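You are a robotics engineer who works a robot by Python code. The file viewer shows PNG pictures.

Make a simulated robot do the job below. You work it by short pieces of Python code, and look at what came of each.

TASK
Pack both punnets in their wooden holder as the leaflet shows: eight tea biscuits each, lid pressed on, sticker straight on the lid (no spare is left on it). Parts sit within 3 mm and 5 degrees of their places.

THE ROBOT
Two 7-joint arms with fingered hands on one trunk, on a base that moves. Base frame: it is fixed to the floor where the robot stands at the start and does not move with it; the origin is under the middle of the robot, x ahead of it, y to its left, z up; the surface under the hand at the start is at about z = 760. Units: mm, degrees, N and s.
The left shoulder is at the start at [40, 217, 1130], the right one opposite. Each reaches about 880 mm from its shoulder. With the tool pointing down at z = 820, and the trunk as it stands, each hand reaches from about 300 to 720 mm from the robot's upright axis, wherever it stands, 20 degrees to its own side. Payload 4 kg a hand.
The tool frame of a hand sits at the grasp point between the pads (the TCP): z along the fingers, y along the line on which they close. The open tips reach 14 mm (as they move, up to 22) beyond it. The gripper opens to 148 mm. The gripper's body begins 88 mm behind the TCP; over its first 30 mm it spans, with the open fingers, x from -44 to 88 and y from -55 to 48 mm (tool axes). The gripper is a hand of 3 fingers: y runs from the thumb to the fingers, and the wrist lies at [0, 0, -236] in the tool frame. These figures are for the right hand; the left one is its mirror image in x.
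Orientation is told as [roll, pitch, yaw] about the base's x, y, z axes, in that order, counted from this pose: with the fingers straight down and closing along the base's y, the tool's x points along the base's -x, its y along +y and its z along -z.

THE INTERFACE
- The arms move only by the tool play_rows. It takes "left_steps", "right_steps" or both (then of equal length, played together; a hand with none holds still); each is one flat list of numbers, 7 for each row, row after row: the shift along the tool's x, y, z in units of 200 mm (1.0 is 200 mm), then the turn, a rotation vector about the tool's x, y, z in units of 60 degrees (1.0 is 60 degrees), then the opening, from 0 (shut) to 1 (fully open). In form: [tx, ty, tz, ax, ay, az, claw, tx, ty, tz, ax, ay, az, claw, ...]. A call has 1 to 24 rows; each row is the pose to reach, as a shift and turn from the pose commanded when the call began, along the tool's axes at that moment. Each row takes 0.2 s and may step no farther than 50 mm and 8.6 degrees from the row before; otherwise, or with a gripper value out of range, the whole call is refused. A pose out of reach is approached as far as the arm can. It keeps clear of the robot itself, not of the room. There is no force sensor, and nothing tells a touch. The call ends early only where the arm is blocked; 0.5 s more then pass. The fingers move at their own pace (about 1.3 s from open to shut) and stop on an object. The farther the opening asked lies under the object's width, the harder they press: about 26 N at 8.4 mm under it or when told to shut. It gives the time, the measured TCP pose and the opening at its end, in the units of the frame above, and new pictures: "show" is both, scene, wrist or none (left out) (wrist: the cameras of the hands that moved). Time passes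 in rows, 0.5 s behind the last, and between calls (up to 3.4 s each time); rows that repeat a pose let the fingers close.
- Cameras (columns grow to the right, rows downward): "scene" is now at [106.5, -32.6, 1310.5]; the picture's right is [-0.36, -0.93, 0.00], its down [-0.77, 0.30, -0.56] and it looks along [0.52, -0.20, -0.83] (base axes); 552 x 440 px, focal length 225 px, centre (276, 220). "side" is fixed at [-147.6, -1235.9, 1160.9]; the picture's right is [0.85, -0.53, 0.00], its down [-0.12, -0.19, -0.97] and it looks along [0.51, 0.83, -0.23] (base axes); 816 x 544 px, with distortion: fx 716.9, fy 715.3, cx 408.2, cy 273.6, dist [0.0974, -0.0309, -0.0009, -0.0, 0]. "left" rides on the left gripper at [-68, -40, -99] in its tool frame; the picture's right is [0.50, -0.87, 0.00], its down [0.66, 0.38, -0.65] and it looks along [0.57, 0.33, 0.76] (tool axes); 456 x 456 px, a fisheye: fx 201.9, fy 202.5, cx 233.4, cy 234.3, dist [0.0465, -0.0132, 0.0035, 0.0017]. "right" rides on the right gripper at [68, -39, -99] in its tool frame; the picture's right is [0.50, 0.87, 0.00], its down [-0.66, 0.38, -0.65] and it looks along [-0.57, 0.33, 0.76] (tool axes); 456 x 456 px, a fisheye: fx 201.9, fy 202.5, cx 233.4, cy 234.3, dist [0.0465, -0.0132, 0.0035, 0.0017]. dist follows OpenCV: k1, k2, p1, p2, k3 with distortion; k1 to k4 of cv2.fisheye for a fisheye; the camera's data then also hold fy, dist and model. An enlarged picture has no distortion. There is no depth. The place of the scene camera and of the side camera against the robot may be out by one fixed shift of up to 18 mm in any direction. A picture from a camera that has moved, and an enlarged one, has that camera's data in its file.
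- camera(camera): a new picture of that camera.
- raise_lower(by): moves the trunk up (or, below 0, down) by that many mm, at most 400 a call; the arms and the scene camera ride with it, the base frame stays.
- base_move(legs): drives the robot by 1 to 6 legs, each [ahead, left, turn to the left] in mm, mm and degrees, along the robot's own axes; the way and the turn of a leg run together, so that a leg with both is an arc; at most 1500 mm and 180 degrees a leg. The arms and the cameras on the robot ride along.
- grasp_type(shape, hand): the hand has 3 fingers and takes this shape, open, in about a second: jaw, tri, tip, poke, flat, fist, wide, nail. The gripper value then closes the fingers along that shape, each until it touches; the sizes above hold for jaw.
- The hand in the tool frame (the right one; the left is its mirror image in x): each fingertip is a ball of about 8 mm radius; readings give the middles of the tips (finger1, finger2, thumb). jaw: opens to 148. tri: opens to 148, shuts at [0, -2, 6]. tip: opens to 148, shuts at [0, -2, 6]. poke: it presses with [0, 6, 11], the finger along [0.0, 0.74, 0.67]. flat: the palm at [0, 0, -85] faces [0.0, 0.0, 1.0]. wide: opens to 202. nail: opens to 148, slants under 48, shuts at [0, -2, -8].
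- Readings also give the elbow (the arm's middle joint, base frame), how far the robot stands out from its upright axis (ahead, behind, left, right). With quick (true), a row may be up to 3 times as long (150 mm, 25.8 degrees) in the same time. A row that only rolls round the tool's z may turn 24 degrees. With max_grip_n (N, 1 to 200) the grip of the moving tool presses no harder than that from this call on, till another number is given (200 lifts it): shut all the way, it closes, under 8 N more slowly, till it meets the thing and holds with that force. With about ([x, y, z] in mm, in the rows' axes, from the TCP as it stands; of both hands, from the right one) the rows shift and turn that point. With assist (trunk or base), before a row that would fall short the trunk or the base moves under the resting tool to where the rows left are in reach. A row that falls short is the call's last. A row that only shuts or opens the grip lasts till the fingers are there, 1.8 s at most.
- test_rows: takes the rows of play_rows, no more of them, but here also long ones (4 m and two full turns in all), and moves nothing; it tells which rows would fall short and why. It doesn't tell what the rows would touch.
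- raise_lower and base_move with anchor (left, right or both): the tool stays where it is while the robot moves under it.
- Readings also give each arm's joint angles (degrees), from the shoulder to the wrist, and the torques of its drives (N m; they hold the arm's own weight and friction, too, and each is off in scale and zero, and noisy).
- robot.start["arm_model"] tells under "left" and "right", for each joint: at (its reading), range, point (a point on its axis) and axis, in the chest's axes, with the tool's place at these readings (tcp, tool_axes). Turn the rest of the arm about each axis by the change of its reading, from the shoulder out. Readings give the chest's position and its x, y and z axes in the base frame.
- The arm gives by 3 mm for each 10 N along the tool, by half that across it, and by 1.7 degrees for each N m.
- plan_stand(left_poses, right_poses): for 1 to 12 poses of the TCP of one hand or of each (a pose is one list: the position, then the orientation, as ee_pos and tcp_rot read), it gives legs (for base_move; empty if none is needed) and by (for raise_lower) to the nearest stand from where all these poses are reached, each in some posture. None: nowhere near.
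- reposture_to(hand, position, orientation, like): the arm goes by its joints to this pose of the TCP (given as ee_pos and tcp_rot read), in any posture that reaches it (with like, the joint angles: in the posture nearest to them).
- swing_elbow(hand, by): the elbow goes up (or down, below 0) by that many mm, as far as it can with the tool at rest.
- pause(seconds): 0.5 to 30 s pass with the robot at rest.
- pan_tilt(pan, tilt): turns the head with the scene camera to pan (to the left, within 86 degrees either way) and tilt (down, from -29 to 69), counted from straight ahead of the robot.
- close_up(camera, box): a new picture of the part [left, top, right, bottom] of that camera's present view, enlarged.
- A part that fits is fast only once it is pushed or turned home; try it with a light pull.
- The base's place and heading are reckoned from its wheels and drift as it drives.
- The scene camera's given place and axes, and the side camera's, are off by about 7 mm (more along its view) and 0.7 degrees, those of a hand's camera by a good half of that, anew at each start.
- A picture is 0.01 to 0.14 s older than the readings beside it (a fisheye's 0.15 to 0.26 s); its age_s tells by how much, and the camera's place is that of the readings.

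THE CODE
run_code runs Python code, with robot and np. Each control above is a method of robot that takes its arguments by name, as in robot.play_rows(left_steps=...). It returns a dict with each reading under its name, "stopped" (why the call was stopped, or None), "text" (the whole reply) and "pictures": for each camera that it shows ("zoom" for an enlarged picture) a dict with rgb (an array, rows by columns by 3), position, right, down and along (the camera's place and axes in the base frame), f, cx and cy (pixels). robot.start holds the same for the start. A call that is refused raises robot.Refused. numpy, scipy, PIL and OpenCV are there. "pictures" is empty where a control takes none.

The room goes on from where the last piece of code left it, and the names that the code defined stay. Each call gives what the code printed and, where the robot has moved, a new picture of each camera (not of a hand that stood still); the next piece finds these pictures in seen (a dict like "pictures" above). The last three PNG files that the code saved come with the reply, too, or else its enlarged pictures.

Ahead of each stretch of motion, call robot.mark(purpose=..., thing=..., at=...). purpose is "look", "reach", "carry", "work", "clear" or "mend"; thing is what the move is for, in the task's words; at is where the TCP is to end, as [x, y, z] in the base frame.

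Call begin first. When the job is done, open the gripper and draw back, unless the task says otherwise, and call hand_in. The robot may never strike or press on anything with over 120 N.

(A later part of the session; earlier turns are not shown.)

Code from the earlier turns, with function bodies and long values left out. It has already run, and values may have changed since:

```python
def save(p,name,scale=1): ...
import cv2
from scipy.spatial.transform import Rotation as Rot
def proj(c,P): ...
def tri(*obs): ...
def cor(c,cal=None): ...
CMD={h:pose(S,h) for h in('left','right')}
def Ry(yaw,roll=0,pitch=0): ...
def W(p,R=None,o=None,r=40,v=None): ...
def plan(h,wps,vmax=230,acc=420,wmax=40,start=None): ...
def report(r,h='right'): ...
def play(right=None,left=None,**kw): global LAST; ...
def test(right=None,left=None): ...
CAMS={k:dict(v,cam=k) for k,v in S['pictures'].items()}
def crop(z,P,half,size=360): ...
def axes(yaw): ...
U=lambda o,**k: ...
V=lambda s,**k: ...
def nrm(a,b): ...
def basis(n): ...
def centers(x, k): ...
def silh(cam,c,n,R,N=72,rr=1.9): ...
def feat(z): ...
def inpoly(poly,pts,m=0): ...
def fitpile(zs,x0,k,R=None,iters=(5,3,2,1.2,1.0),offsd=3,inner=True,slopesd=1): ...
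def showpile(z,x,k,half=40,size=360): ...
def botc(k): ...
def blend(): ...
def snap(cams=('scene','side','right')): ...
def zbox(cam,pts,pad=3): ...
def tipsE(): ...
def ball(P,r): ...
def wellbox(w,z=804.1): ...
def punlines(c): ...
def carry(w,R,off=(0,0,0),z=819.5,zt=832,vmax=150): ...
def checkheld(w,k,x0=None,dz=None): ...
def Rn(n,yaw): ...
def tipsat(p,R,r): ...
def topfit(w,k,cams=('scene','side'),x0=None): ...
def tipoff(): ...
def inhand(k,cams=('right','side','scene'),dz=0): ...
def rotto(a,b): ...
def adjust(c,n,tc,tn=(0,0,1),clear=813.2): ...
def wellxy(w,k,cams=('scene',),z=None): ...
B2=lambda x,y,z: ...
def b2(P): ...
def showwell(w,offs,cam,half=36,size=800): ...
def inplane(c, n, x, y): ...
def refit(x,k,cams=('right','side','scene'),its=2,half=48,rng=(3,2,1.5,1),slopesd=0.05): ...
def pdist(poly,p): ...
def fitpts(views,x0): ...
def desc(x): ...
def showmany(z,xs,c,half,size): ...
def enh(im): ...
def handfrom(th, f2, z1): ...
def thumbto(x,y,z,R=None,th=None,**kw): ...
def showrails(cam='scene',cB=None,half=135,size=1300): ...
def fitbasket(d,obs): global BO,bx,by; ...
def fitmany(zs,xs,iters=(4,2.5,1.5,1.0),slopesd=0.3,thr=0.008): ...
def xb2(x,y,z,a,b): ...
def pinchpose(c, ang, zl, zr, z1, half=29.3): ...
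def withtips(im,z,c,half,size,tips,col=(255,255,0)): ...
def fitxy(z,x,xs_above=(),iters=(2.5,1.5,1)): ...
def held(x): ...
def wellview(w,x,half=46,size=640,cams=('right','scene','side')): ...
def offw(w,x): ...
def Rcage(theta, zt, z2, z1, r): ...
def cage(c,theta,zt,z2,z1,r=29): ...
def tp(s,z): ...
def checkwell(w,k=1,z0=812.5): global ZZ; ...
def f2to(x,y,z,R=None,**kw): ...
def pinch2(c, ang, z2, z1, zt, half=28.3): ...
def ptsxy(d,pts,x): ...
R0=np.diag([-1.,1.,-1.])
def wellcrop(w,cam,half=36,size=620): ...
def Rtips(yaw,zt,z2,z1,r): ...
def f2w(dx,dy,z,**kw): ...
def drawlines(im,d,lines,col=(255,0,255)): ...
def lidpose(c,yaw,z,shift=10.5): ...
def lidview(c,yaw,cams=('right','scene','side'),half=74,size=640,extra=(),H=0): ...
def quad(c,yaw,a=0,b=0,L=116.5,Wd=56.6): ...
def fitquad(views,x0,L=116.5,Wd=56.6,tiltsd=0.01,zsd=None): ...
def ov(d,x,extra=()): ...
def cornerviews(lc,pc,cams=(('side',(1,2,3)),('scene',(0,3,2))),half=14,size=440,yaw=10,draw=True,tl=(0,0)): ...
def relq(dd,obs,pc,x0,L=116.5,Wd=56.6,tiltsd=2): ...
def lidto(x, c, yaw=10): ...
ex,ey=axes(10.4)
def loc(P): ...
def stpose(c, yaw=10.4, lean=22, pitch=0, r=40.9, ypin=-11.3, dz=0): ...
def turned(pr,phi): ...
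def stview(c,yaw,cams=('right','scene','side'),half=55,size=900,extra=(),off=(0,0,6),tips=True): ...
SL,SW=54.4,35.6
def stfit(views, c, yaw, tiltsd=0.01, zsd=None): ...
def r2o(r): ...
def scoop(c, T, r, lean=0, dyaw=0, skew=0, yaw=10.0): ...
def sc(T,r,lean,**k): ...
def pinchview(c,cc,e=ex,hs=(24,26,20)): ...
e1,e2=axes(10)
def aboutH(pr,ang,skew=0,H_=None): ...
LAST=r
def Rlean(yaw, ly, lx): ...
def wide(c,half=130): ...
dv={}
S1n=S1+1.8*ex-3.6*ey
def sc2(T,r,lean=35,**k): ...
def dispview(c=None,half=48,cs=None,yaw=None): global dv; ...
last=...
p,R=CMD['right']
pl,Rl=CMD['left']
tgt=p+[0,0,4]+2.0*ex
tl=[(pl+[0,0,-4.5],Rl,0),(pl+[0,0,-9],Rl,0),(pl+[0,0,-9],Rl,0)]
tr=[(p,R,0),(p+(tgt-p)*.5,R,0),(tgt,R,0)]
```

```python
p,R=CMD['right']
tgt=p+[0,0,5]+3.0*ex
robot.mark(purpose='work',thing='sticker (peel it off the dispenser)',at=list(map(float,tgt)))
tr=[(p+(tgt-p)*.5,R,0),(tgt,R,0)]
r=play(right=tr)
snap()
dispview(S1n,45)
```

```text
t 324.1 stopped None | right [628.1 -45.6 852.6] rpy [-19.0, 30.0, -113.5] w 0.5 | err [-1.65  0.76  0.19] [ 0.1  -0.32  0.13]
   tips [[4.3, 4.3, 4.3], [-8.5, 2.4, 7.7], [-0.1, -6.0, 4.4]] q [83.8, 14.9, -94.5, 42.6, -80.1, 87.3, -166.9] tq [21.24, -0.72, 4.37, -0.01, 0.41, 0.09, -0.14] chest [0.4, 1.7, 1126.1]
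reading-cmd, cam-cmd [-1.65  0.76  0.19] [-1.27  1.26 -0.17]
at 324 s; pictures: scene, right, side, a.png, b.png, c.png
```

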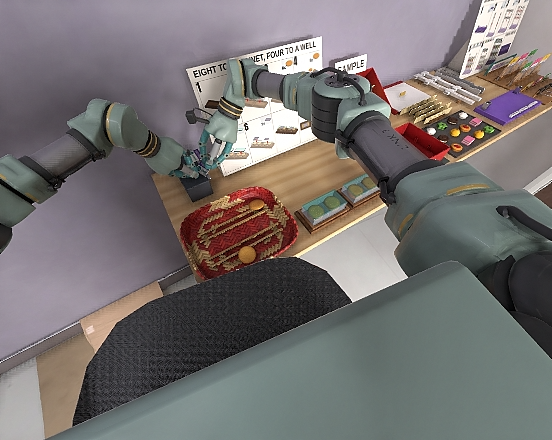

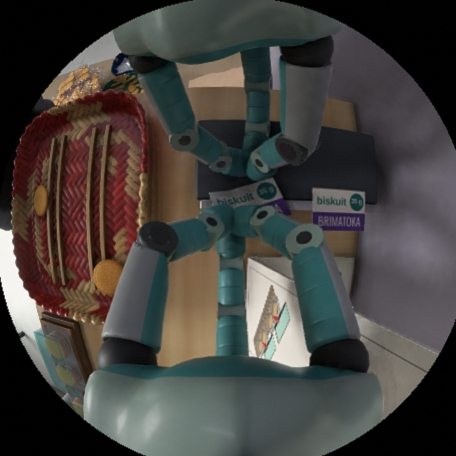

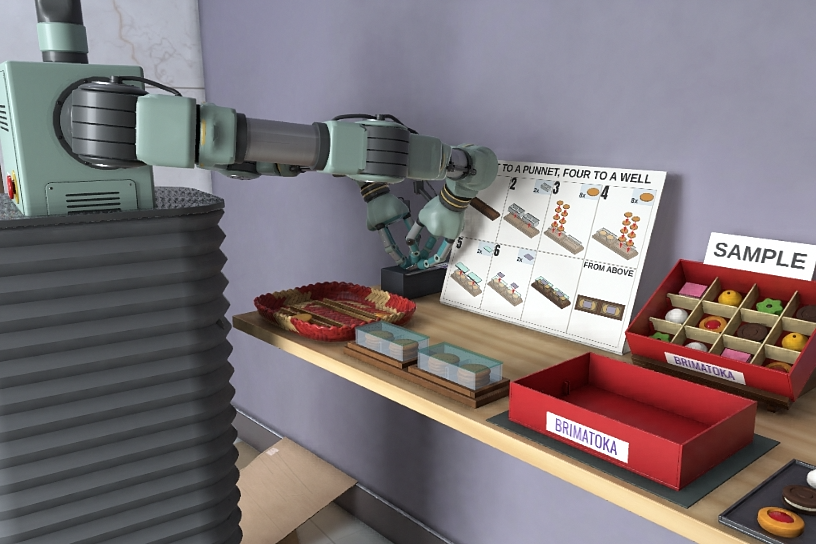

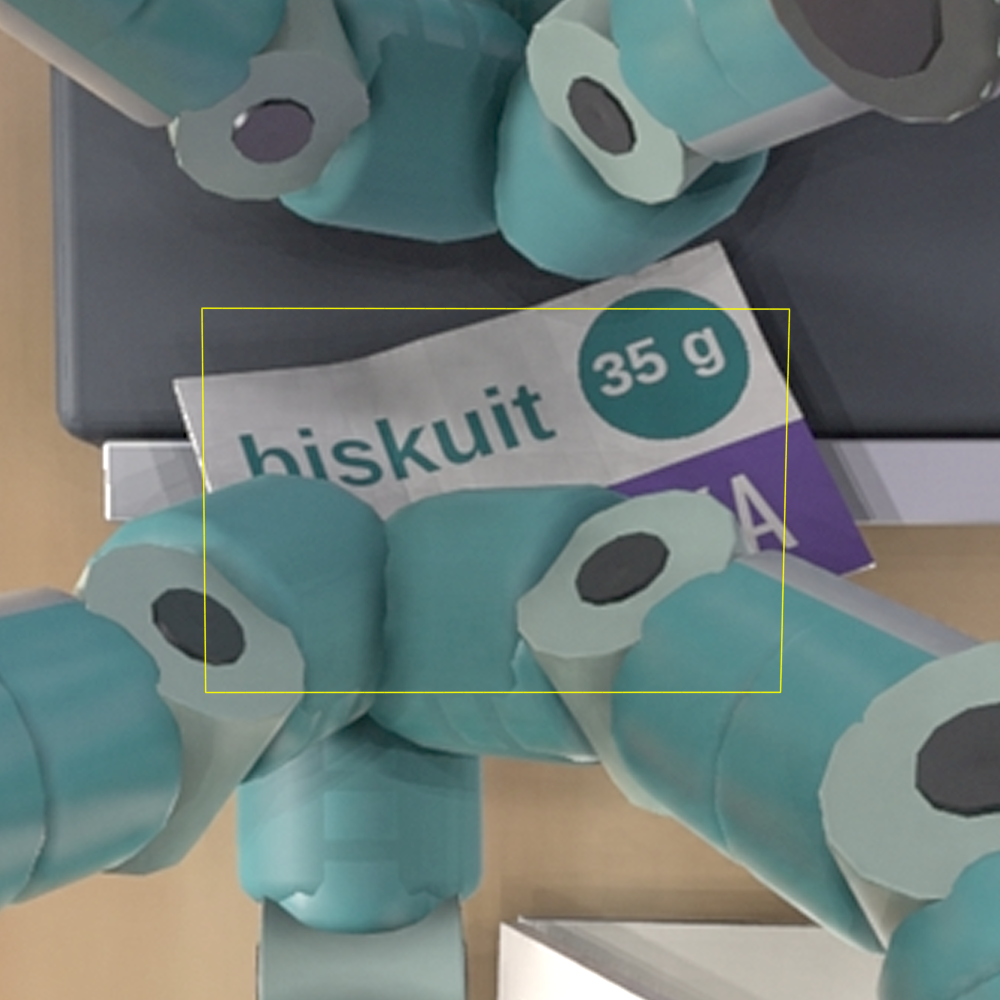

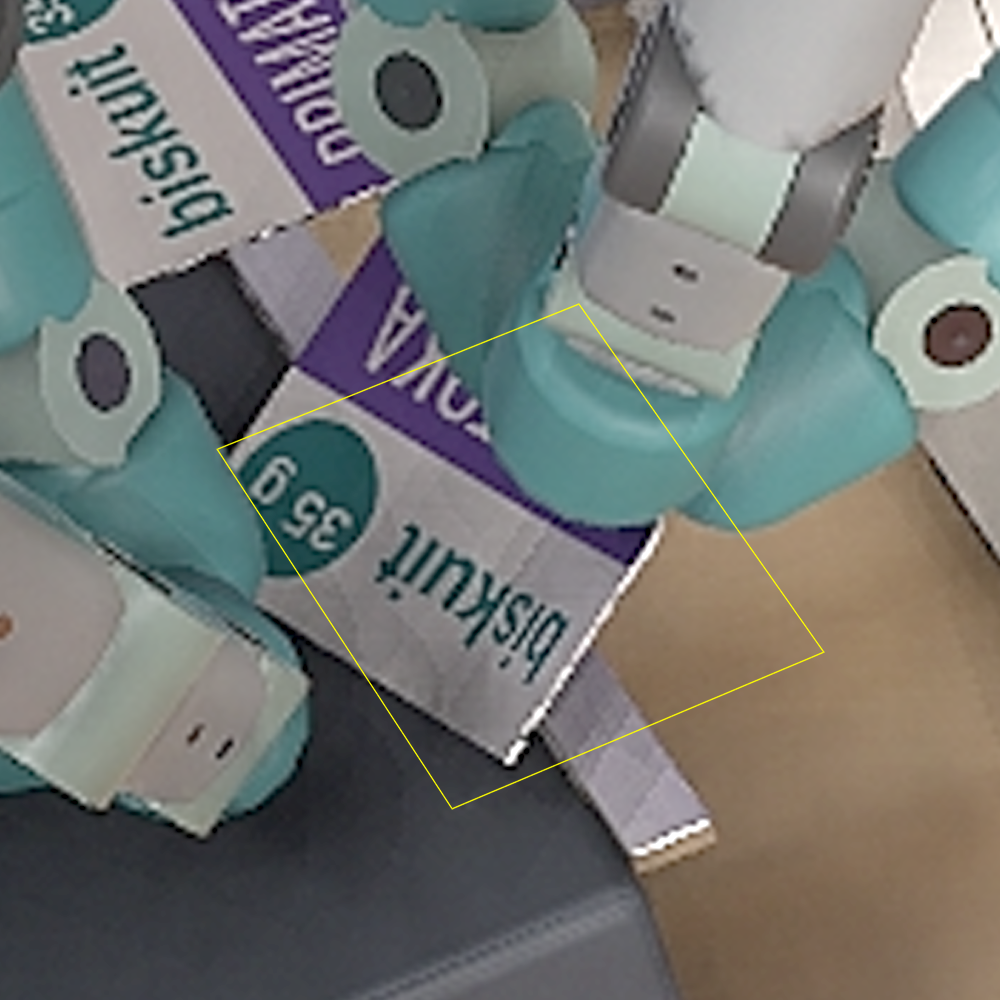

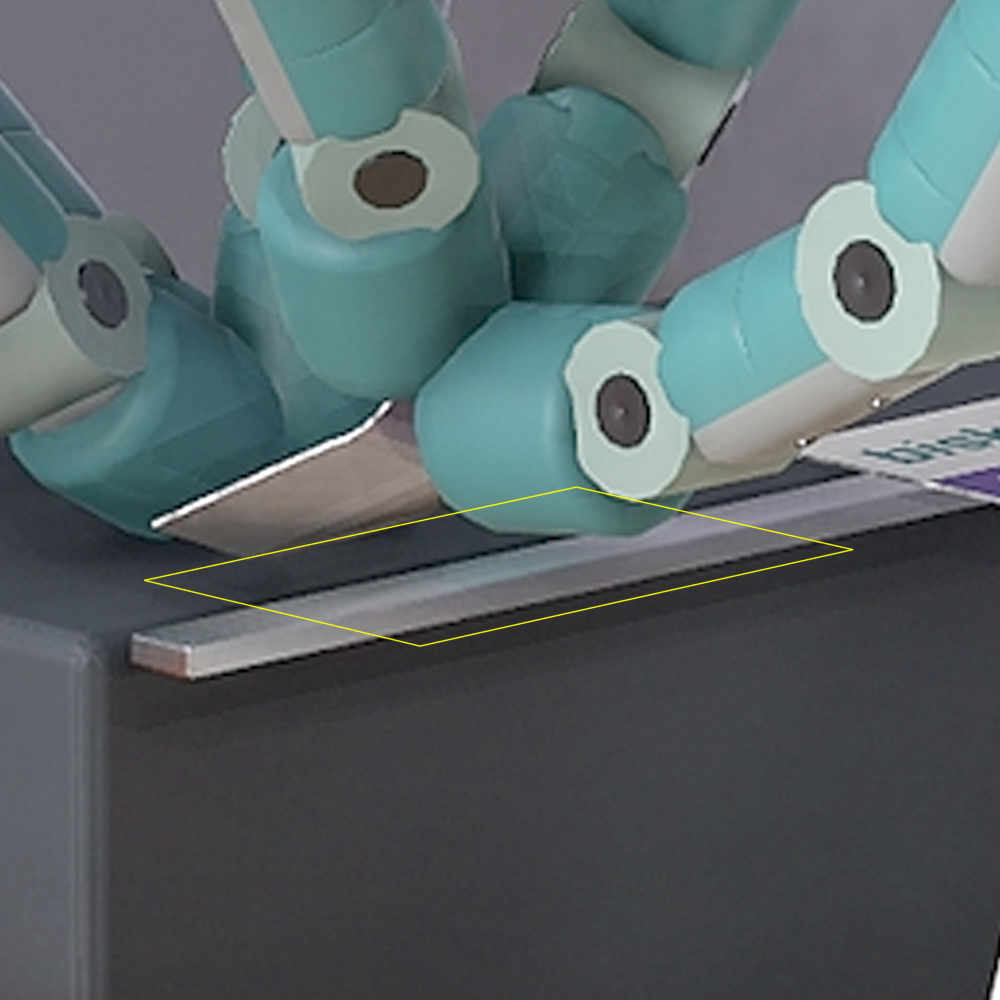

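```python
p,R=CMD['right']; pl,Rl=CMD['left']
tgt=p+[0,0,42]-40*ex-8*ey
robot.mark(purpose='carry',thing='sticker',at=list(map(float,tgt)))
Rn=Rot.from_euler('z',-8,degrees=True).as_matrix()@R
tr=plan('right',[W(p+[0,0,20]-4*ey-3*ex,None,0,r=12,v=60),W(tgt,Rn,0,v=110)])
tl=plan('left',[W(pl+[0,0,50]+6*ey,Rl,0,v=60)])
tl=[(pl,Rl,0)]*2+tl
r=play(right=tr,left=tl)
snap()
cc=CMD['right'][0]+[0,0,-18]+12*ex+12*ey
for cam,n in zip(('right','scene','side'),'abc'):
    z=zbox(cam,ball(cc,60),3); d=crop(z,cc,48,1000); dv[cam]=d; save(enh(d['rgb']).copy(),n+'.png')
```

```text
t 326.7 stopped None | right [592.2 -61.  894.5] rpy [-19.4, 29.6, -121.6] w 0.5 | err [0.35 0.45 0.09] [-0.11  0.17  0.23]
   tips [[4.3, 4.3, 4.3], [-8.5, 2.4, 7.7], [-0.1, -6.0, 4.4]] q [86.5, 28.8, -90.7, 72.6, -85.4, 77.0, -138.6] tq [20.39, 0.45, 6.26, 0.87, 0.26, -0.16, -0.04] chest [5.9, 1.0, 1128.9]
t 326.7 stopped None | left [629.3  13.2 860.2] rpy [-24.2, 12.2, 55.2] w 0.1 | err [-2.25  2.55 -0.51] [-0.22  0.11 -0.  ]
   tips [[-5.5, 1.7, 4.9], [3.4, 3.6, 6.0], [-0.6, -4.8, 6.0]] q [78.5, 20.4, -79.7, 76.5, -122.0, 78.6, -0.2] tq [19.72, 2.19, 7.61, 0.83, -0.19, -0.27, 0.02] chest [5.9, 1.0, 1128.9]
reading-cmd, cam-cmd [0.35 0.45 0.09] [-1.05  0.43 -0.76]
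at 327 s; pictures: scene, right, left, side, a.png, b.png, c.png
```

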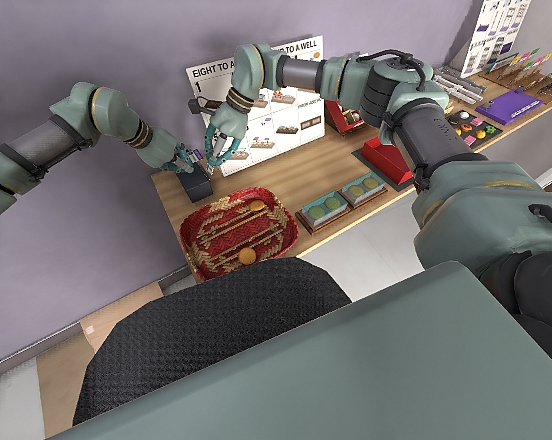

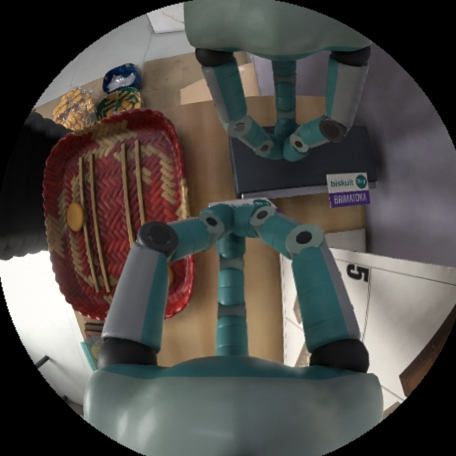

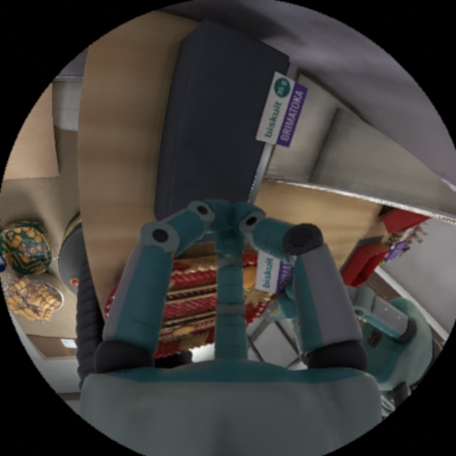

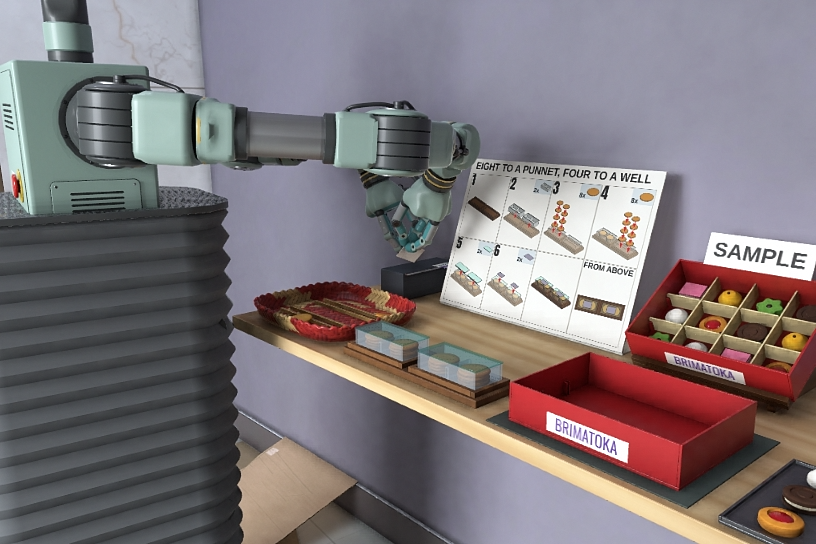

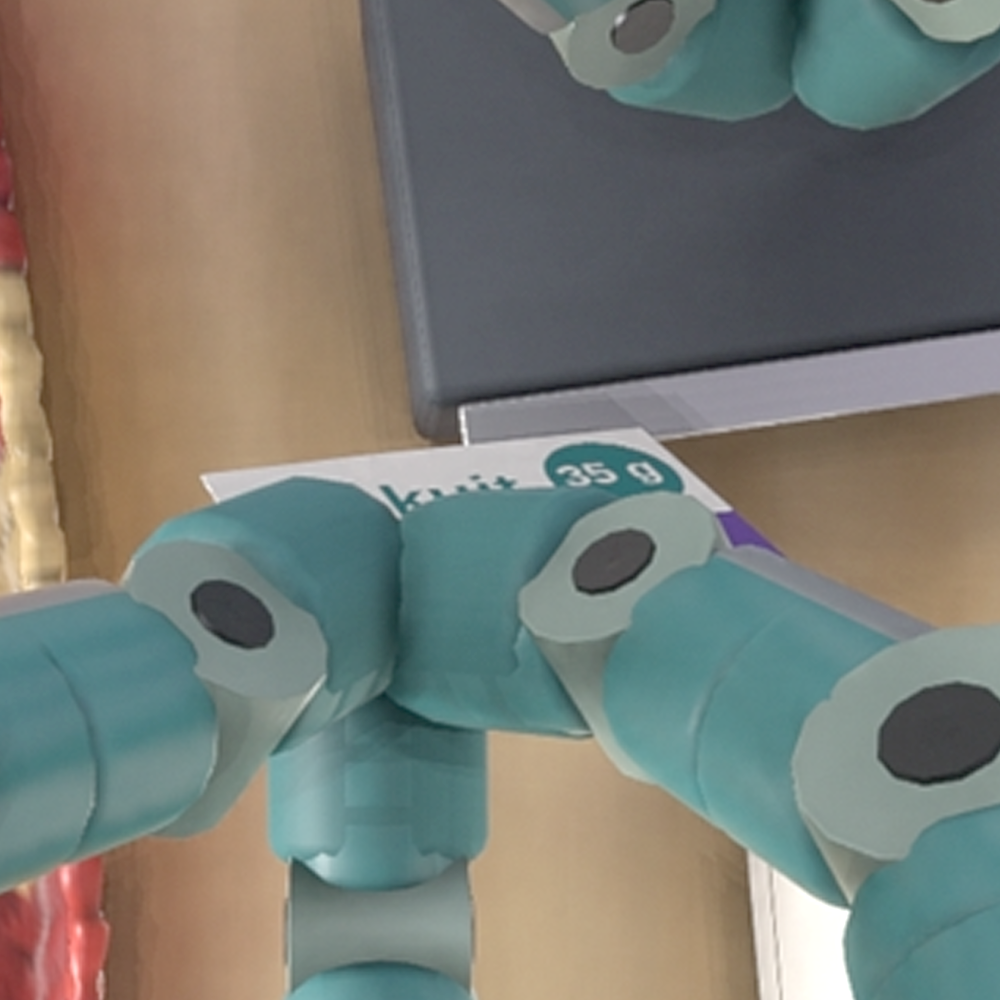

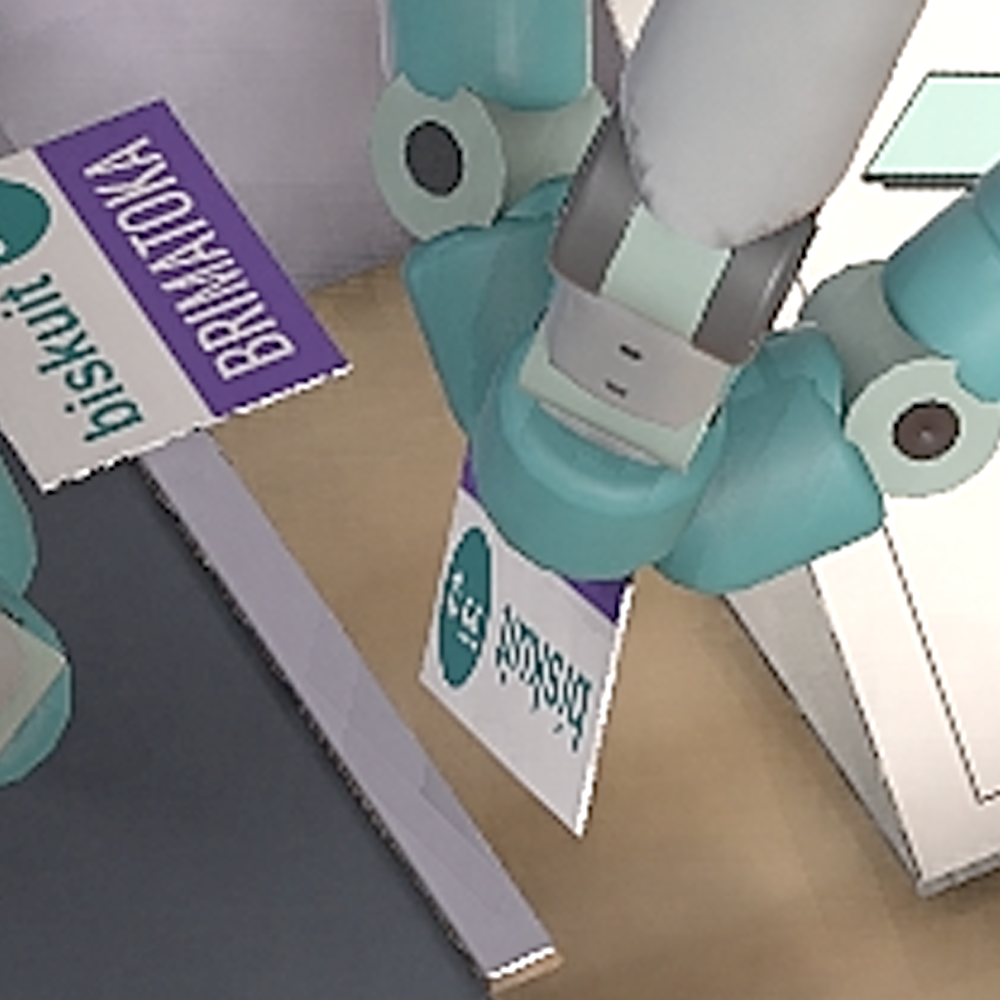

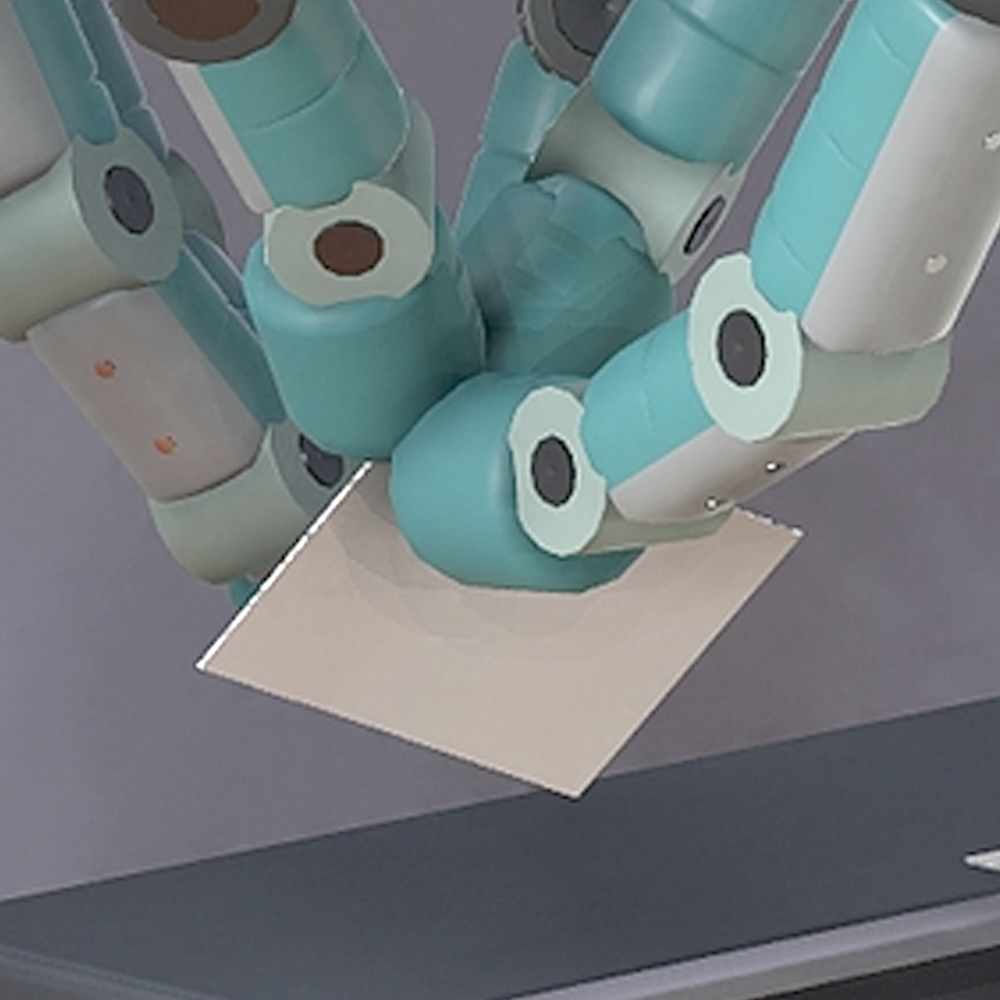

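```python
from scipy.optimize import least_squares
print('TL',tri(*[(cor(dv[k]),uv) for k,uv in(('right',(202,474)),('scene',(579,835)),('side',(198,666)))]))
print('TR',tri(*[(cor(dv[k]),uv) for k,uv in(('right',(643,428)),('scene',(421,679)),('side',(578,797)))]))
obs=[('right',(-1,1),(202,474)),('scene',(-1,1),(579,835)),('side',(-1,1),(198,666)),('right',(1,1),(643,428)),('scene',(1,1),(421,679)),('side',(1,1),(578,797)),('side',(1,-1),(802,533)),
     ('scene',(-1,None),(617,623)),('right',(1,None),(729,513)),('scene',(1,None),(461,488))]
lin=[('side',(-1,1),(-1,-1),(372,463)),('side',(1,-1),(-1,-1),(735,511)),('right',(1,1),(1,-1),(780,553)),('right',(-1,1),(-1,-1),(217,503)),('scene',(-1,1),(-1,-1),(635,575))]
def fit6(obs,lin,dv,c0,R0_,shift=True):
    cams=sorted(set(o[0] for o in obs))
    def res(x):
        Rs=Rot.from_rotvec(x[3:6]).as_matrix()@R0_; c=x[:3]; out=[]
        sh={k:x[7+2*i:9+2*i] for i,k in enumerate(cams)}
        P=lambda s: c+Rs@[s[0]*SL/2,(x[6] if s[1] is None else s[1]*SW/2),0]
        for k,s,uv in obs: out+=list((proj(cor(dv[k]),P(s))[0]+sh[k]-uv)/3)
        for k,s0,s1,uv in lin:
            a,b=proj(cor(dv[k]),[P(s0),P(s1)])+sh[k]; t=(b-a)/np.linalg.norm(b-a); out.append(((uv-a)@[-t[1],t[0]])/3)
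        for k in cams: out+=list(sh[k]/10)
        out.append((x[6]+4.6)/2)
        return np.array(out)
    s=least_squares(res,np.r_[c0,0,0,0,-4.6,np.zeros(2*len(cams))]); x=s.x
    print('res',np.round(res(x),1),'vb',x[6],'shifts',x[7:])
    return x[:3],Rot.from_rotvec(x[3:6]).as_matrix()@R0_
Rs0=Rot.from_rotvec(np.radians(-55)*e1).as_matrix()@np.array([e1,e2,[0,0,1]]).T
cS,RS=fit6(obs,lin,dv,cc,Rs0)
print(cS,RS)
pc,Rc=CAMS['right']['tcp'],CAMS['right']['R']
cT=Rc.T@(cS-pc); RT=Rc.T@RS
print('in tool',cT,RT)
print('tips in sticker frame',(np.array(LAST['right_fingertips'])-cT)@RT)
print('tcp in sticker frame',-cT@RT,'tool z in sticker frame',RT[2])
```

```text
TL (array([570.05, -45.12, 862.78]), array([1.4 , 0.66, 0.99]))
TR (array([619.02, -35.46, 842.73]), array([1.47, 0.72, 0.88]))
res [-1.3  0.4 -0.5 -0.7 -0.2 -0.2 -0.5  0.2 -0.   0.3  0.6  0.1  0.7  1.2  1.5  1.4  1.7 -0.8 -0.2 -0.8  1.  -0.   0.5 -0.4  0.7  0.2  1.3 -0.4 -0.2 -1.1 -1.5
  1.1] vb -2.3364801957738974 shifts [  2.2   12.59  -4.48  -1.91 -10.85 -15.11]
[602.35 -48.64 865.19] [[ 0.91 -0.42  0.04]
 [ 0.18  0.49  0.86]
 [-0.38 -0.77  0.52]]
in tool [-0.14 13.58 30.66] [[ 0.36 -0.21  0.91]
 [ 0.85 -0.32 -0.41]
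 [ 0.38  0.92  0.06]]
tips in sticker frame [[-16.29 -22.29   6.18]
 [-21.24 -15.85  -4.45]
 [-26.62 -17.97   6.44]]
tcp in sticker frame [-23.14 -23.98   3.77] tool z in sticker frame [0.38 0.92 0.06]
at 327 s; pictures: none, as the robot has not moved
```

```python
UP=np.array([0,0,1.]); TS=SW/3
LA=np.array([400.4,-311.7,806.8]); LB=np.array([425.7,-457.7,806.8])
def vdir(a,yaw=10.): e,_=axes(yaw); return np.cos(np.radians(a))*e-np.sin(np.radians(a))*UP
def lay(L,al,be=None,ga=None,dz=0,yaw=10.,d=(0,0)):
    # pose of the hand with the sticker's free edge at its place on the lid; flap, middle and back rows inclined al, be, ga
    be=al if be is None else be; ga=be if ga is None else ga
    a,b=axes(yaw); u=-b; v=vdir(al,yaw); n=np.cross(u,v); RF=np.array([u,v,n]).T
    E=L+SW/2*a+UP*(0.8+dz)+d[0]*a+d[1]*b; H=E-TS*(vdir(ga,yaw)+vdir(be,yaw)); o=H+TS/2*v
    R=RF@RT.T; return o-R@cT,R
for L,nm in((LA,'A'),(LB,'B')):
    for al in(45,55,65,75):
        p,R=lay(L,al,dz=12); print(nm,al,p,'wrist',p+R@[0,0,-236],'rpy',Rot.from_matrix(R@R0.T).as_euler('xyz',degrees=True))
        tr=plan('right',[W(CMD['right'][0]+[-70,-50,20],None,0,r=60),W(p+[0,0,60],R,0,r=30),W(p,R,0)])
        p2,R2=lay(L,88,0,0); tr+=plan('right',[W(p2,R2,0)],start=tr[-1])
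        test(right=tr)
```

```text
A 45 [ 387.45 -290.49  851.81] wrist [ 209.71 -231.04  995.23] rpy [ -6.07  52.33 153.85]
26 rows: right hand would fall short: row 9, 10, 11, 12, 13, 14, 15, 16, 17, 18, 19, 20, 21 (row 9: joint 4, 5 at its end (1 is at the shoulder); short by 18.0 mm and 5.0 degrees; another posture of the arm reaches the last pose; with assist the robot looks for a place from which the rows are in reach)
right fingertips at the last pose, as now bent (base frame): [[397.0, -296.0, 824.0], [386.0, -293.0, 818.0], [396.0, -286.0, 820.0]]
A 55 [ 393.36 -289.45  855.99] wrist [ 242.61 -225.24 1025.83] rpy [  2.11  43.93 159.96]
23 rows: right hand would fall short: row 10, 11, 12, 13, 14, 15, 16, 17, 18, 19, 20 (row 10: joint 4 at its end (1 is at the shoulder); short by 12.0 mm and 3.0 degrees; another posture of the arm reaches the last pose; with assist the robot looks for a place from which the rows are in reach)
right fingertips at the last pose, as now bent (base frame): [[397.0, -296.0, 824.0], [386.0, -293.0, 818.0], [396.0, -286.0, 820.0]]
A 65 [ 399.89 -288.29  859.06] wrist [ 280.24 -218.6  1050.17] rpy [  8.2   35.1  163.86]
22 rows: right hand would fall short: row 12, 13, 14, 15, 16, 17, 18 (row 12: joint 4 at its end (1 is at the shoulder); short by 26.0 mm and 8.0 degrees; another posture of the arm reaches the last pose; with assist the robot looks for a place from which the rows are in reach)
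right fingertips at the last pose, as now bent (base frame): [[397.0, -296.0, 824.0], [386.0, -293.0, 818.0], [396.0, -286.0, 820.0]]
A 75 [ 406.85 -287.07  860.93] wrist [ 321.47 -211.33 1067.5 ] rpy [ 13.09  26.02 166.35]
21 rows: every row is in reach
right fingertips at the last pose, as now bent (base frame): [[397.0, -296.0, 824.0], [386.0, -293.0, 818.0], [396.0, -286.0, 820.0]]
B 45 [ 412.75 -436.49  851.81] wrist [ 235.01 -377.04  995.23] rpy [ -6.07  52.33 153.85]
26 rows: right hand would fall short: row 11, 12, 13, 14, 15, 16, 17, 18, 19 (row 11: joint 4, 5 at its end (1 is at the shoulder); short by 27.0 mm and 6.0 degrees; another posture of the arm reaches the last pose; with assist the robot looks for a place from which the rows are in reach)
right fingertips at the last pose, as now bent (base frame): [[422.0, -441.0, 824.0], [412.0, -439.0, 818.0], [421.0, -432.0, 820.0]]
B 55 [ 418.66 -435.45  855.99] wrist [ 267.91 -371.24 1025.83] rpy [  2.11  43.93 159.96]
23 rows: right hand would fall short: row 13, 14, 15, 16, 17, 18 (row 13: joint 4, 5 at its end (1 is at the shoulder); short by 21.0 mm and 6.0 degrees; another posture of the arm reaches the last pose; with assist the robot looks for a place from which the rows are in reach)
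right fingertips at the last pose, as now bent (base frame): [[422.0, -441.0, 824.0], [412.0, -439.0, 818.0], [421.0, -432.0, 820.0]]
B 65 [ 425.19 -434.29  859.06] wrist [ 305.54 -364.6  1050.17] rpy [  8.2   35.1  163.86]
22 rows: every row is in reach
right fingertips at the last pose, as now bent (base frame): [[422.0, -441.0, 824.0], [412.0, -439.0, 818.0], [421.0, -432.0, 820.0]]
B 75 [ 432.15 -433.07  860.93] wrist [ 346.77 -357.33 1067.5 ] rpy [ 13.09  26.02 166.35]
21 rows: every row is in reach
right fingertips at the last pose, as now bent (base frame): [[422.0, -441.0, 824.0], [412.0, -439.0, 818.0], [421.0, -432.0, 820.0]]
at 327 s; pictures: scene, side
```

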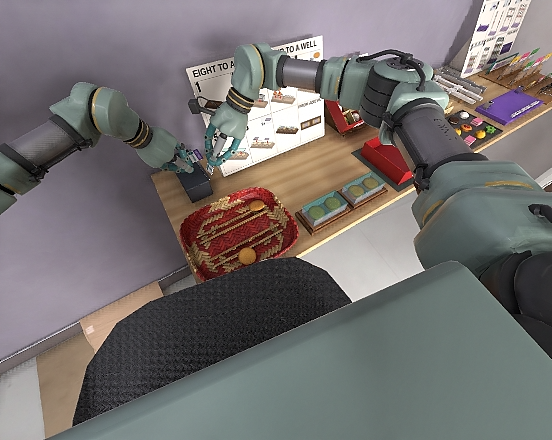

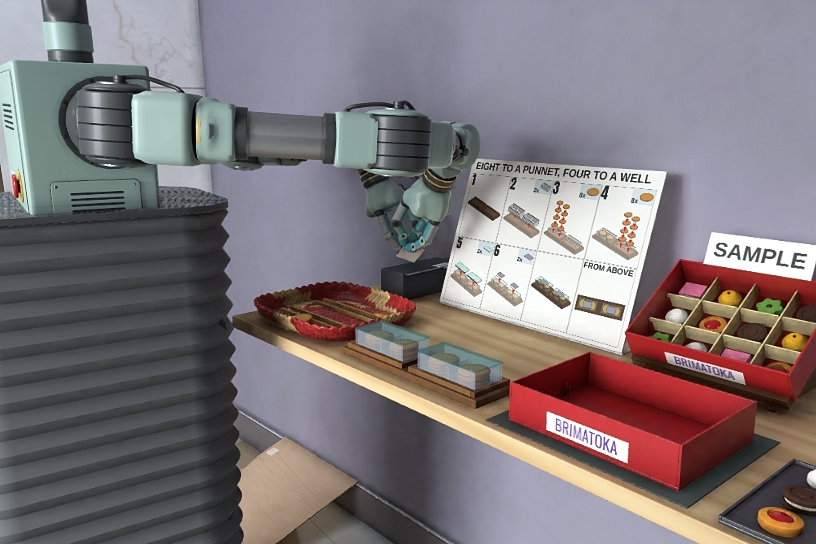

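```python
z=robot.close_up(camera='side',box=[568,280,640,330])['pictures']['zoom']
save(cv2.resize(z['rgb'],None,fx=1.6,fy=1.6,interpolation=cv2.INTER_CUBIC),'a.png')
z=robot.close_up(camera='side',box=[480,240,580,320])['pictures']['zoom']
save(cv2.resize(z['rgb'],None,fx=1.6,fy=1.6,interpolation=cv2.INTER_CUBIC),'b.png')
z=robot.close_up(camera='scene',box=[292,125,328,152])['pictures']['zoom']
save(cv2.resize(z['rgb'],None,fx=1.6,fy=1.6,interpolation=cv2.INTER_CUBIC),'c.png')
```

```text
at 327 s; pictures: a.png, b.png, c.png
```

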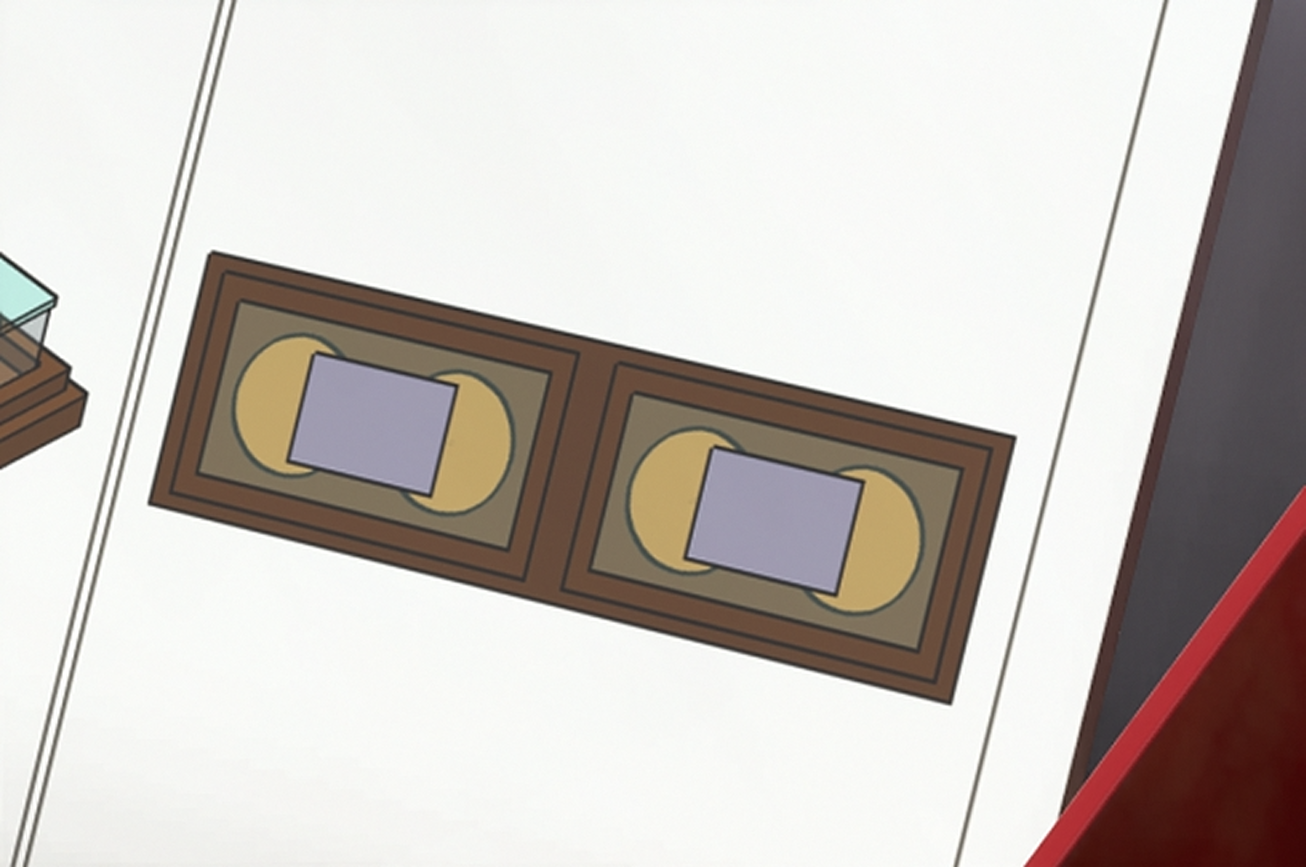

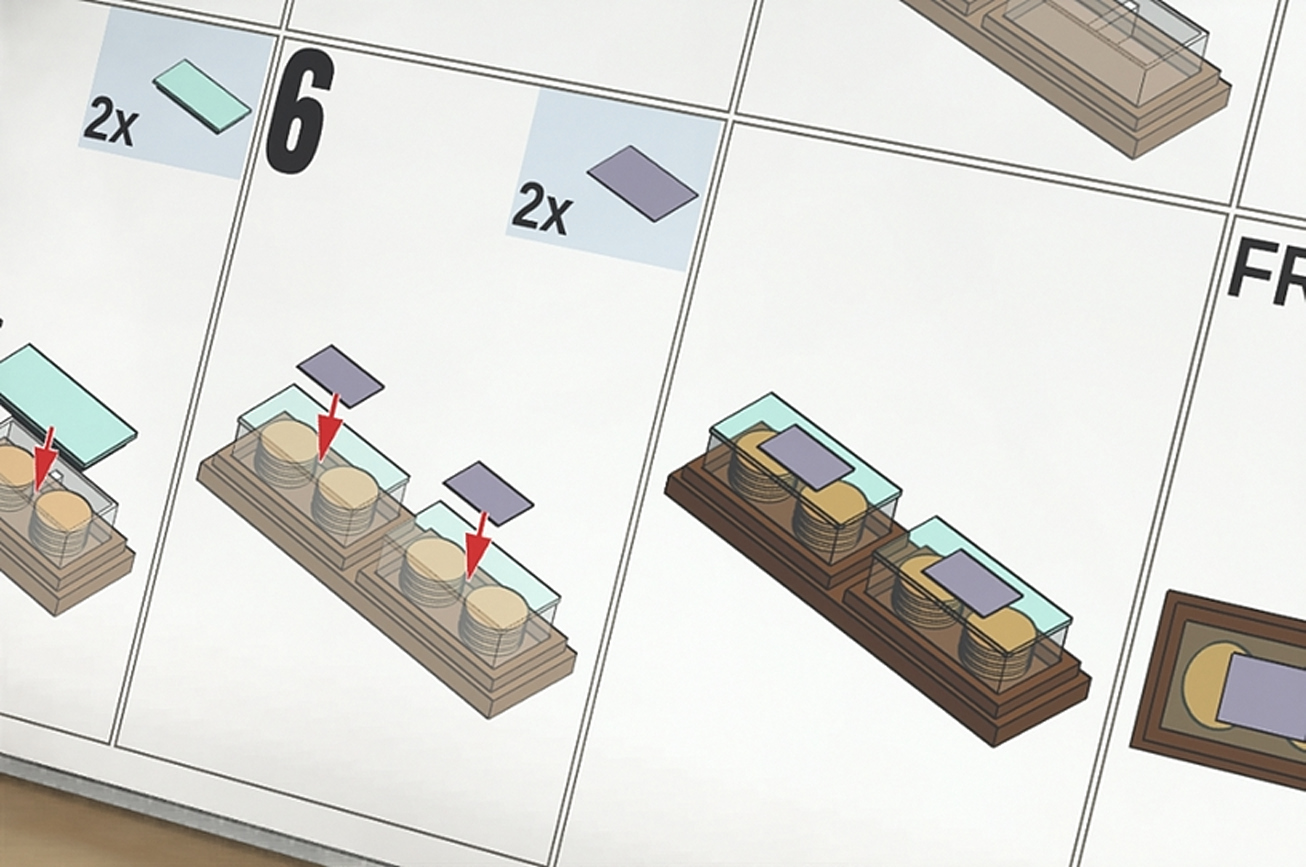

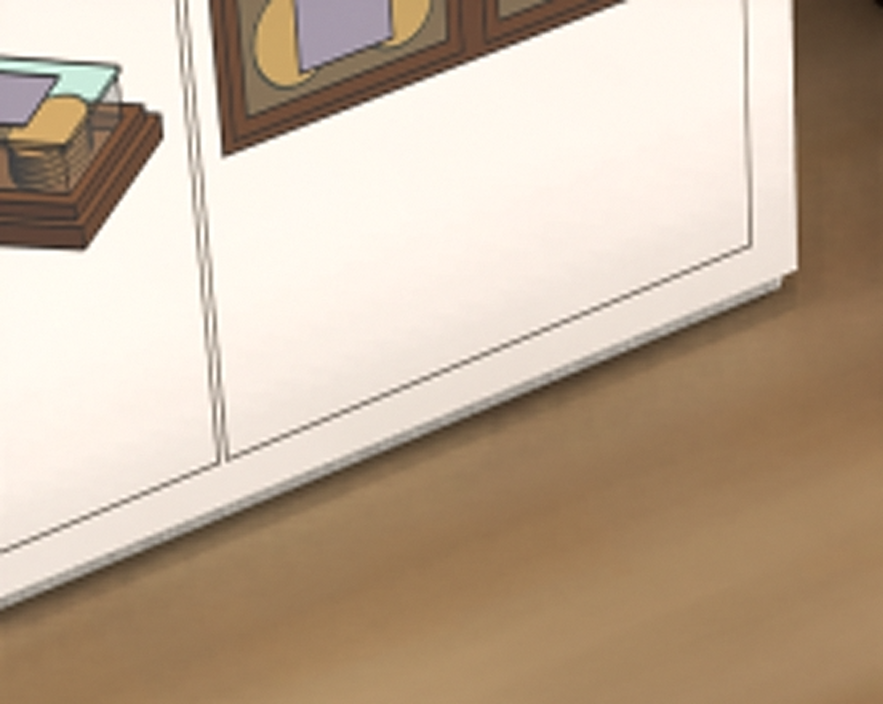

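```python
def carry(p,R,via,spin=-1):
    # turn the long way round, clockwise, in three stages
    R1=CMD['right'][1]; p1=CMD['right'][0]
    return None
for L,nm in((LA,'A'),(LB,'B')):
    for al in(60,70,78):
        p,R=lay(L,al,dz=12,yaw=190); print(nm,al,p,'wrist',p+R@[0,0,-236],'rpy',Rot.from_matrix(R@R0.T).as_euler('xyz',degrees=True))
        p1=CMD['right'][0]
        tr=plan('right',[W(p1+[-80,-50,15],Ry(170),0,r=60),W((p1+[-80,-50,15])*.4+.6*(p+[0,0,50]),Ry(70),0,r=60),W(p+[0,0,40],R,0,r=30),W(p,R,0)])
        p2,R2=lay(L,88,0,0,yaw=190); tr+=plan('right',[W(p2,R2,0)],start=tr[-1])
        test(right=tr)
print(robot.start['arm_model']['right'])
```

```text
A 60 [ 404.24 -334.52  857.67] wrist [ 539.9  -401.39 1038.84] rpy [  5.35  39.55 -17.88]
46 rows: right hand would fall short: row 14, 15, 16, 17, 18, 19, 20, 21, 22, 23, 24 (row 14: joint 7 at its end (1 is at the shoulder); short by 8.0 mm and 151.0 degrees; another posture of the arm reaches the last pose; with assist the robot looks for a place from which the rows are in reach)
right fingertips at the last pose, as now bent (base frame): [[404.0, -328.0, 824.0], [414.0, -331.0, 818.0], [405.0, -338.0, 820.0]]
A 70 [ 397.47 -335.71  860.15] wrist [ 500.32 -408.37 1059.75] rpy [ 10.76  30.58 -14.76]
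44 rows: right hand would fall short: row 14, 15, 16, 17, 18, 19, 20, 21, 22, 23, 24 (row 14: joint 7 at its end (1 is at the shoulder); short by 9.0 mm and 153.0 degrees; another posture of the arm reaches the last pose; with assist the robot looks for a place from which the rows are in reach)
right fingertips at the last pose, as now bent (base frame): [[404.0, -328.0, 824.0], [414.0, -331.0, 818.0], [405.0, -338.0, 820.0]]
A 78 [ 391.81 -336.71  861.25] wrist [ 466.45 -414.34 1071.25] rpy [ 14.4   23.27 -13.11]
42 rows: right hand would fall short: row 15, 16, 17, 18, 19, 20, 21, 22, 23, 24 (row 15: joint 7 at its end (1 is at the shoulder); short by 9.0 mm and 148.0 degrees; another posture of the arm reaches the last pose; with assist the robot looks for a place from which the rows are in reach)
right fingertips at the last pose, as now bent (base frame): [[404.0, -328.0, 824.0], [414.0, -331.0, 818.0], [405.0, -338.0, 820.0]]
B 60 [ 429.54 -480.52  857.67] wrist [ 565.2  -547.39 1038.84] rpy [  5.35  39.55 -17.88]
46 rows: right hand would fall short: row 14, 15, 16, 17, 18, 19, 20, 21, 22, 23, 24 (row 14: joint 7 at its end (1 is at the shoulder); short by 14.0 mm and 168.0 degrees; another posture of the arm reaches the last pose; with assist the robot looks for a place from which the rows are in reach)
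right fingertips at the last pose, as now bent (base frame): [[429.0, -474.0, 824.0], [440.0, -477.0, 818.0], [430.0, -484.0, 820.0]]
B 70 [ 422.77 -481.71  860.15] wrist [ 525.62 -554.37 1059.75] rpy [ 10.76  30.58 -14.76]
44 rows: right hand would fall short: row 14, 15, 16, 17, 18, 19, 20, 21, 22, 23, 24 (row 14: joint 7 at its end (1 is at the shoulder); short by 15.0 mm and 169.0 degrees; another posture of the arm reaches the last pose; with assist the robot looks for a place from which the rows are in reach)
right fingertips at the last pose, as now bent (base frame): [[429.0, -474.0, 824.0], [440.0, -477.0, 818.0], [430.0, -484.0, 820.0]]
B 78 [ 417.11 -482.71  861.25] wrist [ 491.75 -560.34 1071.25] rpy [ 14.4   23.27 -13.11]
42 rows: right hand would fall short: row 15, 16, 17, 18, 19, 20, 21, 22, 23, 24 (row 15: joint 7 at its end (1 is at the shoulder); short by 15.0 mm and 166.0 degrees; another posture of the arm reaches the last pose; with assist the robot looks for a place from which the rows are in reach)
right fingertips at the last pose, as now bent (base frame): [[429.0, -474.0, 824.0], [440.0, -477.0, 818.0], [430.0, -484.0, 820.0]]
{'at': [-9.44, 120.83, 14.33, 106.98, -91.43, 101.32, 80.63], 'range': [[-66.0, 170.0], [-23.0, 147.0], [-147.0, 147.0], [2.0, 144.0], [-164.0, 164.0], [-164.0, 164.0], [-172.0, 172.0]], 'point': [[35.0, -145.0, -2.9], [35.0, -215.1, -2.8], [43.9, -309.1, 52.7], [94.6, -524.6, 184.0], [187.8, -515.1, 190.6], [362.2, -444.9, 172.6], [362.6, -444.9, 117.6]], 'axis': [[0.0, -1.0, 0.0013], [-0.9872, 0.0002, 0.1596], [0.0818, -0.858, 0.5071], [-0.1116, 0.4977, 0.8601], [0.9233, 0.372, -0.0955], [0.1461, 0.8535, -0.5001], [0.0087, -0.0014, -1.0]], 'slides': [False, False, False, False, False, False, False], 'tcp': [364.2, -445.2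, -63.1], 'tool_axes': [[-1.0, 0.0008, -0.0087], [0.0008, 1.0, -0.0014], [0.0087, -0.0014, -1.0]]}
at 327 s; pictures: scene, side
```

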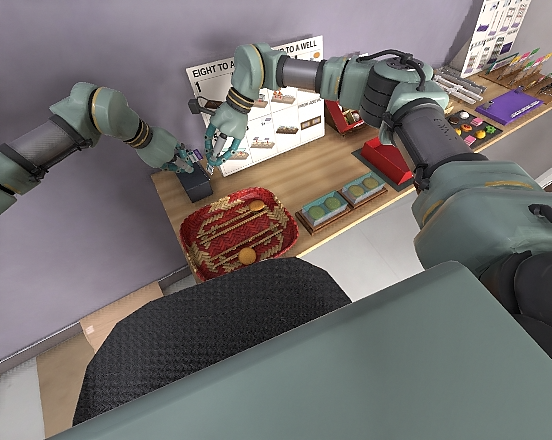

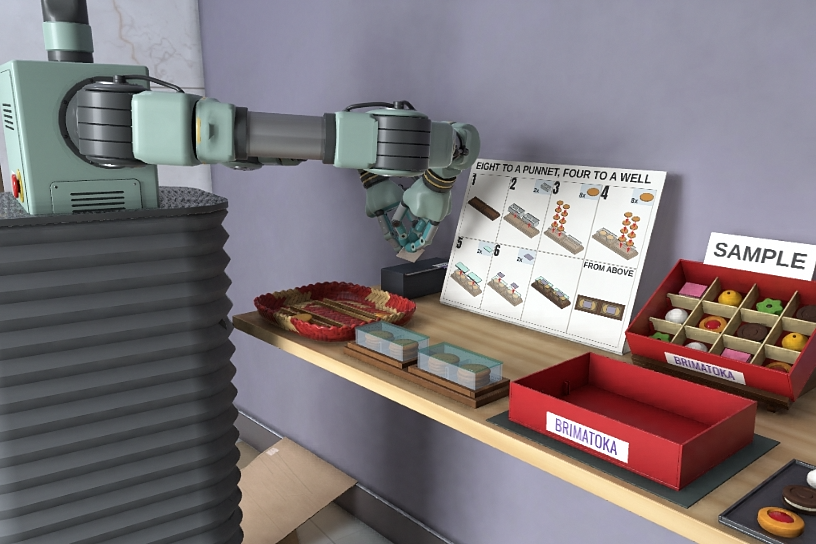

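```python
def rows(h,tr):
    p0,Rc0=CMD[h]; out=[]; prev=np.zeros(3)
    for p,R,o in tr:
        rv=Rot.from_matrix(Rc0.T@R).as_rotvec(); a=np.linalg.norm(rv)
        if a>1e-6:
            alt=rv*(1-2*np.pi/a)
            if np.linalg.norm(alt-prev)<np.linalg.norm(rv-prev): rv=alt
        prev=rv
        out+=list(Rc0.T@(np.array(p)-p0)/200)+list(np.degrees(rv)/60)+[min(max(o/148,0),1)]
    return [float(x) for x in out]
def spinpath(R1,R2,turns=0):
    # tool axis swings the short way, the hand spins about it; turns: extra full turns about the tool's z
    z1,z2=R1[:,2],R2[:,2]; ax=np.cross(z1,z2); an=np.arctan2(np.linalg.norm(ax),z1@z2); ax=ax/max(np.linalg.norm(ax),1e-9)
    sp=Rot.from_matrix((Rot.from_rotvec(ax*an).as_matrix()@R1).T@R2).as_rotvec()[2]+2*np.pi*turns
    return (lambda s: Rot.from_rotvec(ax*an*s).as_matrix()@R1@Rot.from_rotvec([0,0,sp*s]).as_matrix()),np.degrees(sp)
def bez(P,s):
    P=[np.array(x,float) for x in P]
    while len(P)>1: P=[a*(1-s)+b*s for a,b in zip(P[:-1],P[1:])]
    return P[0]
def ease(N,k=0.25):
    t=np.linspace(0,1,401); v=np.minimum(1,np.minimum(t,1-t)/k); s=np.cumsum(v); s=(s-s[0])/(s[-1]-s[0])
    return np.interp(np.arange(1,N+1)/N,t,s)
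p1,R1=CMD['right']
for al in(60,68):
    p,R=lay(LA,al,dz=12,yaw=190); f,sp=spinpath(R1,R,1); print(sp)
    trc=[(bez([p1,p1+[-110,-50,25],p+[20,30,70],p],s),f(s),0) for s in ease(24,.2)]
    print(max(np.degrees(Rot.from_matrix(a[1].T@b[1]).magnitude()) for a,b in zip(trc[:-1],trc[1:])))
    test(right=trc)
    p2,R2=lay(LA,90,0,0,yaw=190); test(right=trc[1::2]+plan('right',[W(p2,R2,0)],start=trc[-1]))
```

```text
273.94533783031954
14.388969059755892
24 rows: every row is in reach
right fingertips at the last pose, as now bent (base frame): [[400.0, -329.0, 857.0], [407.0, -332.0, 847.0], [400.0, -339.0, 854.0]]
19 rows: every row is in reach
right fingertips at the last pose, as now bent (base frame): [[403.0, -328.0, 824.0], [414.0, -331.0, 818.0], [404.0, -338.0, 820.0]]
269.82434754524826
14.136379140772336
24 rows: every row is in reach
right fingertips at the last pose, as now bent (base frame): [[395.0, -330.0, 859.0], [403.0, -333.0, 850.0], [395.0, -340.0, 855.0]]
18 rows: every row is in reach
right fingertips at the last pose, as now bent (base frame): [[403.0, -328.0, 824.0], [414.0, -331.0, 818.0], [404.0, -338.0, 820.0]]
at 327 s; pictures: scene, side
```

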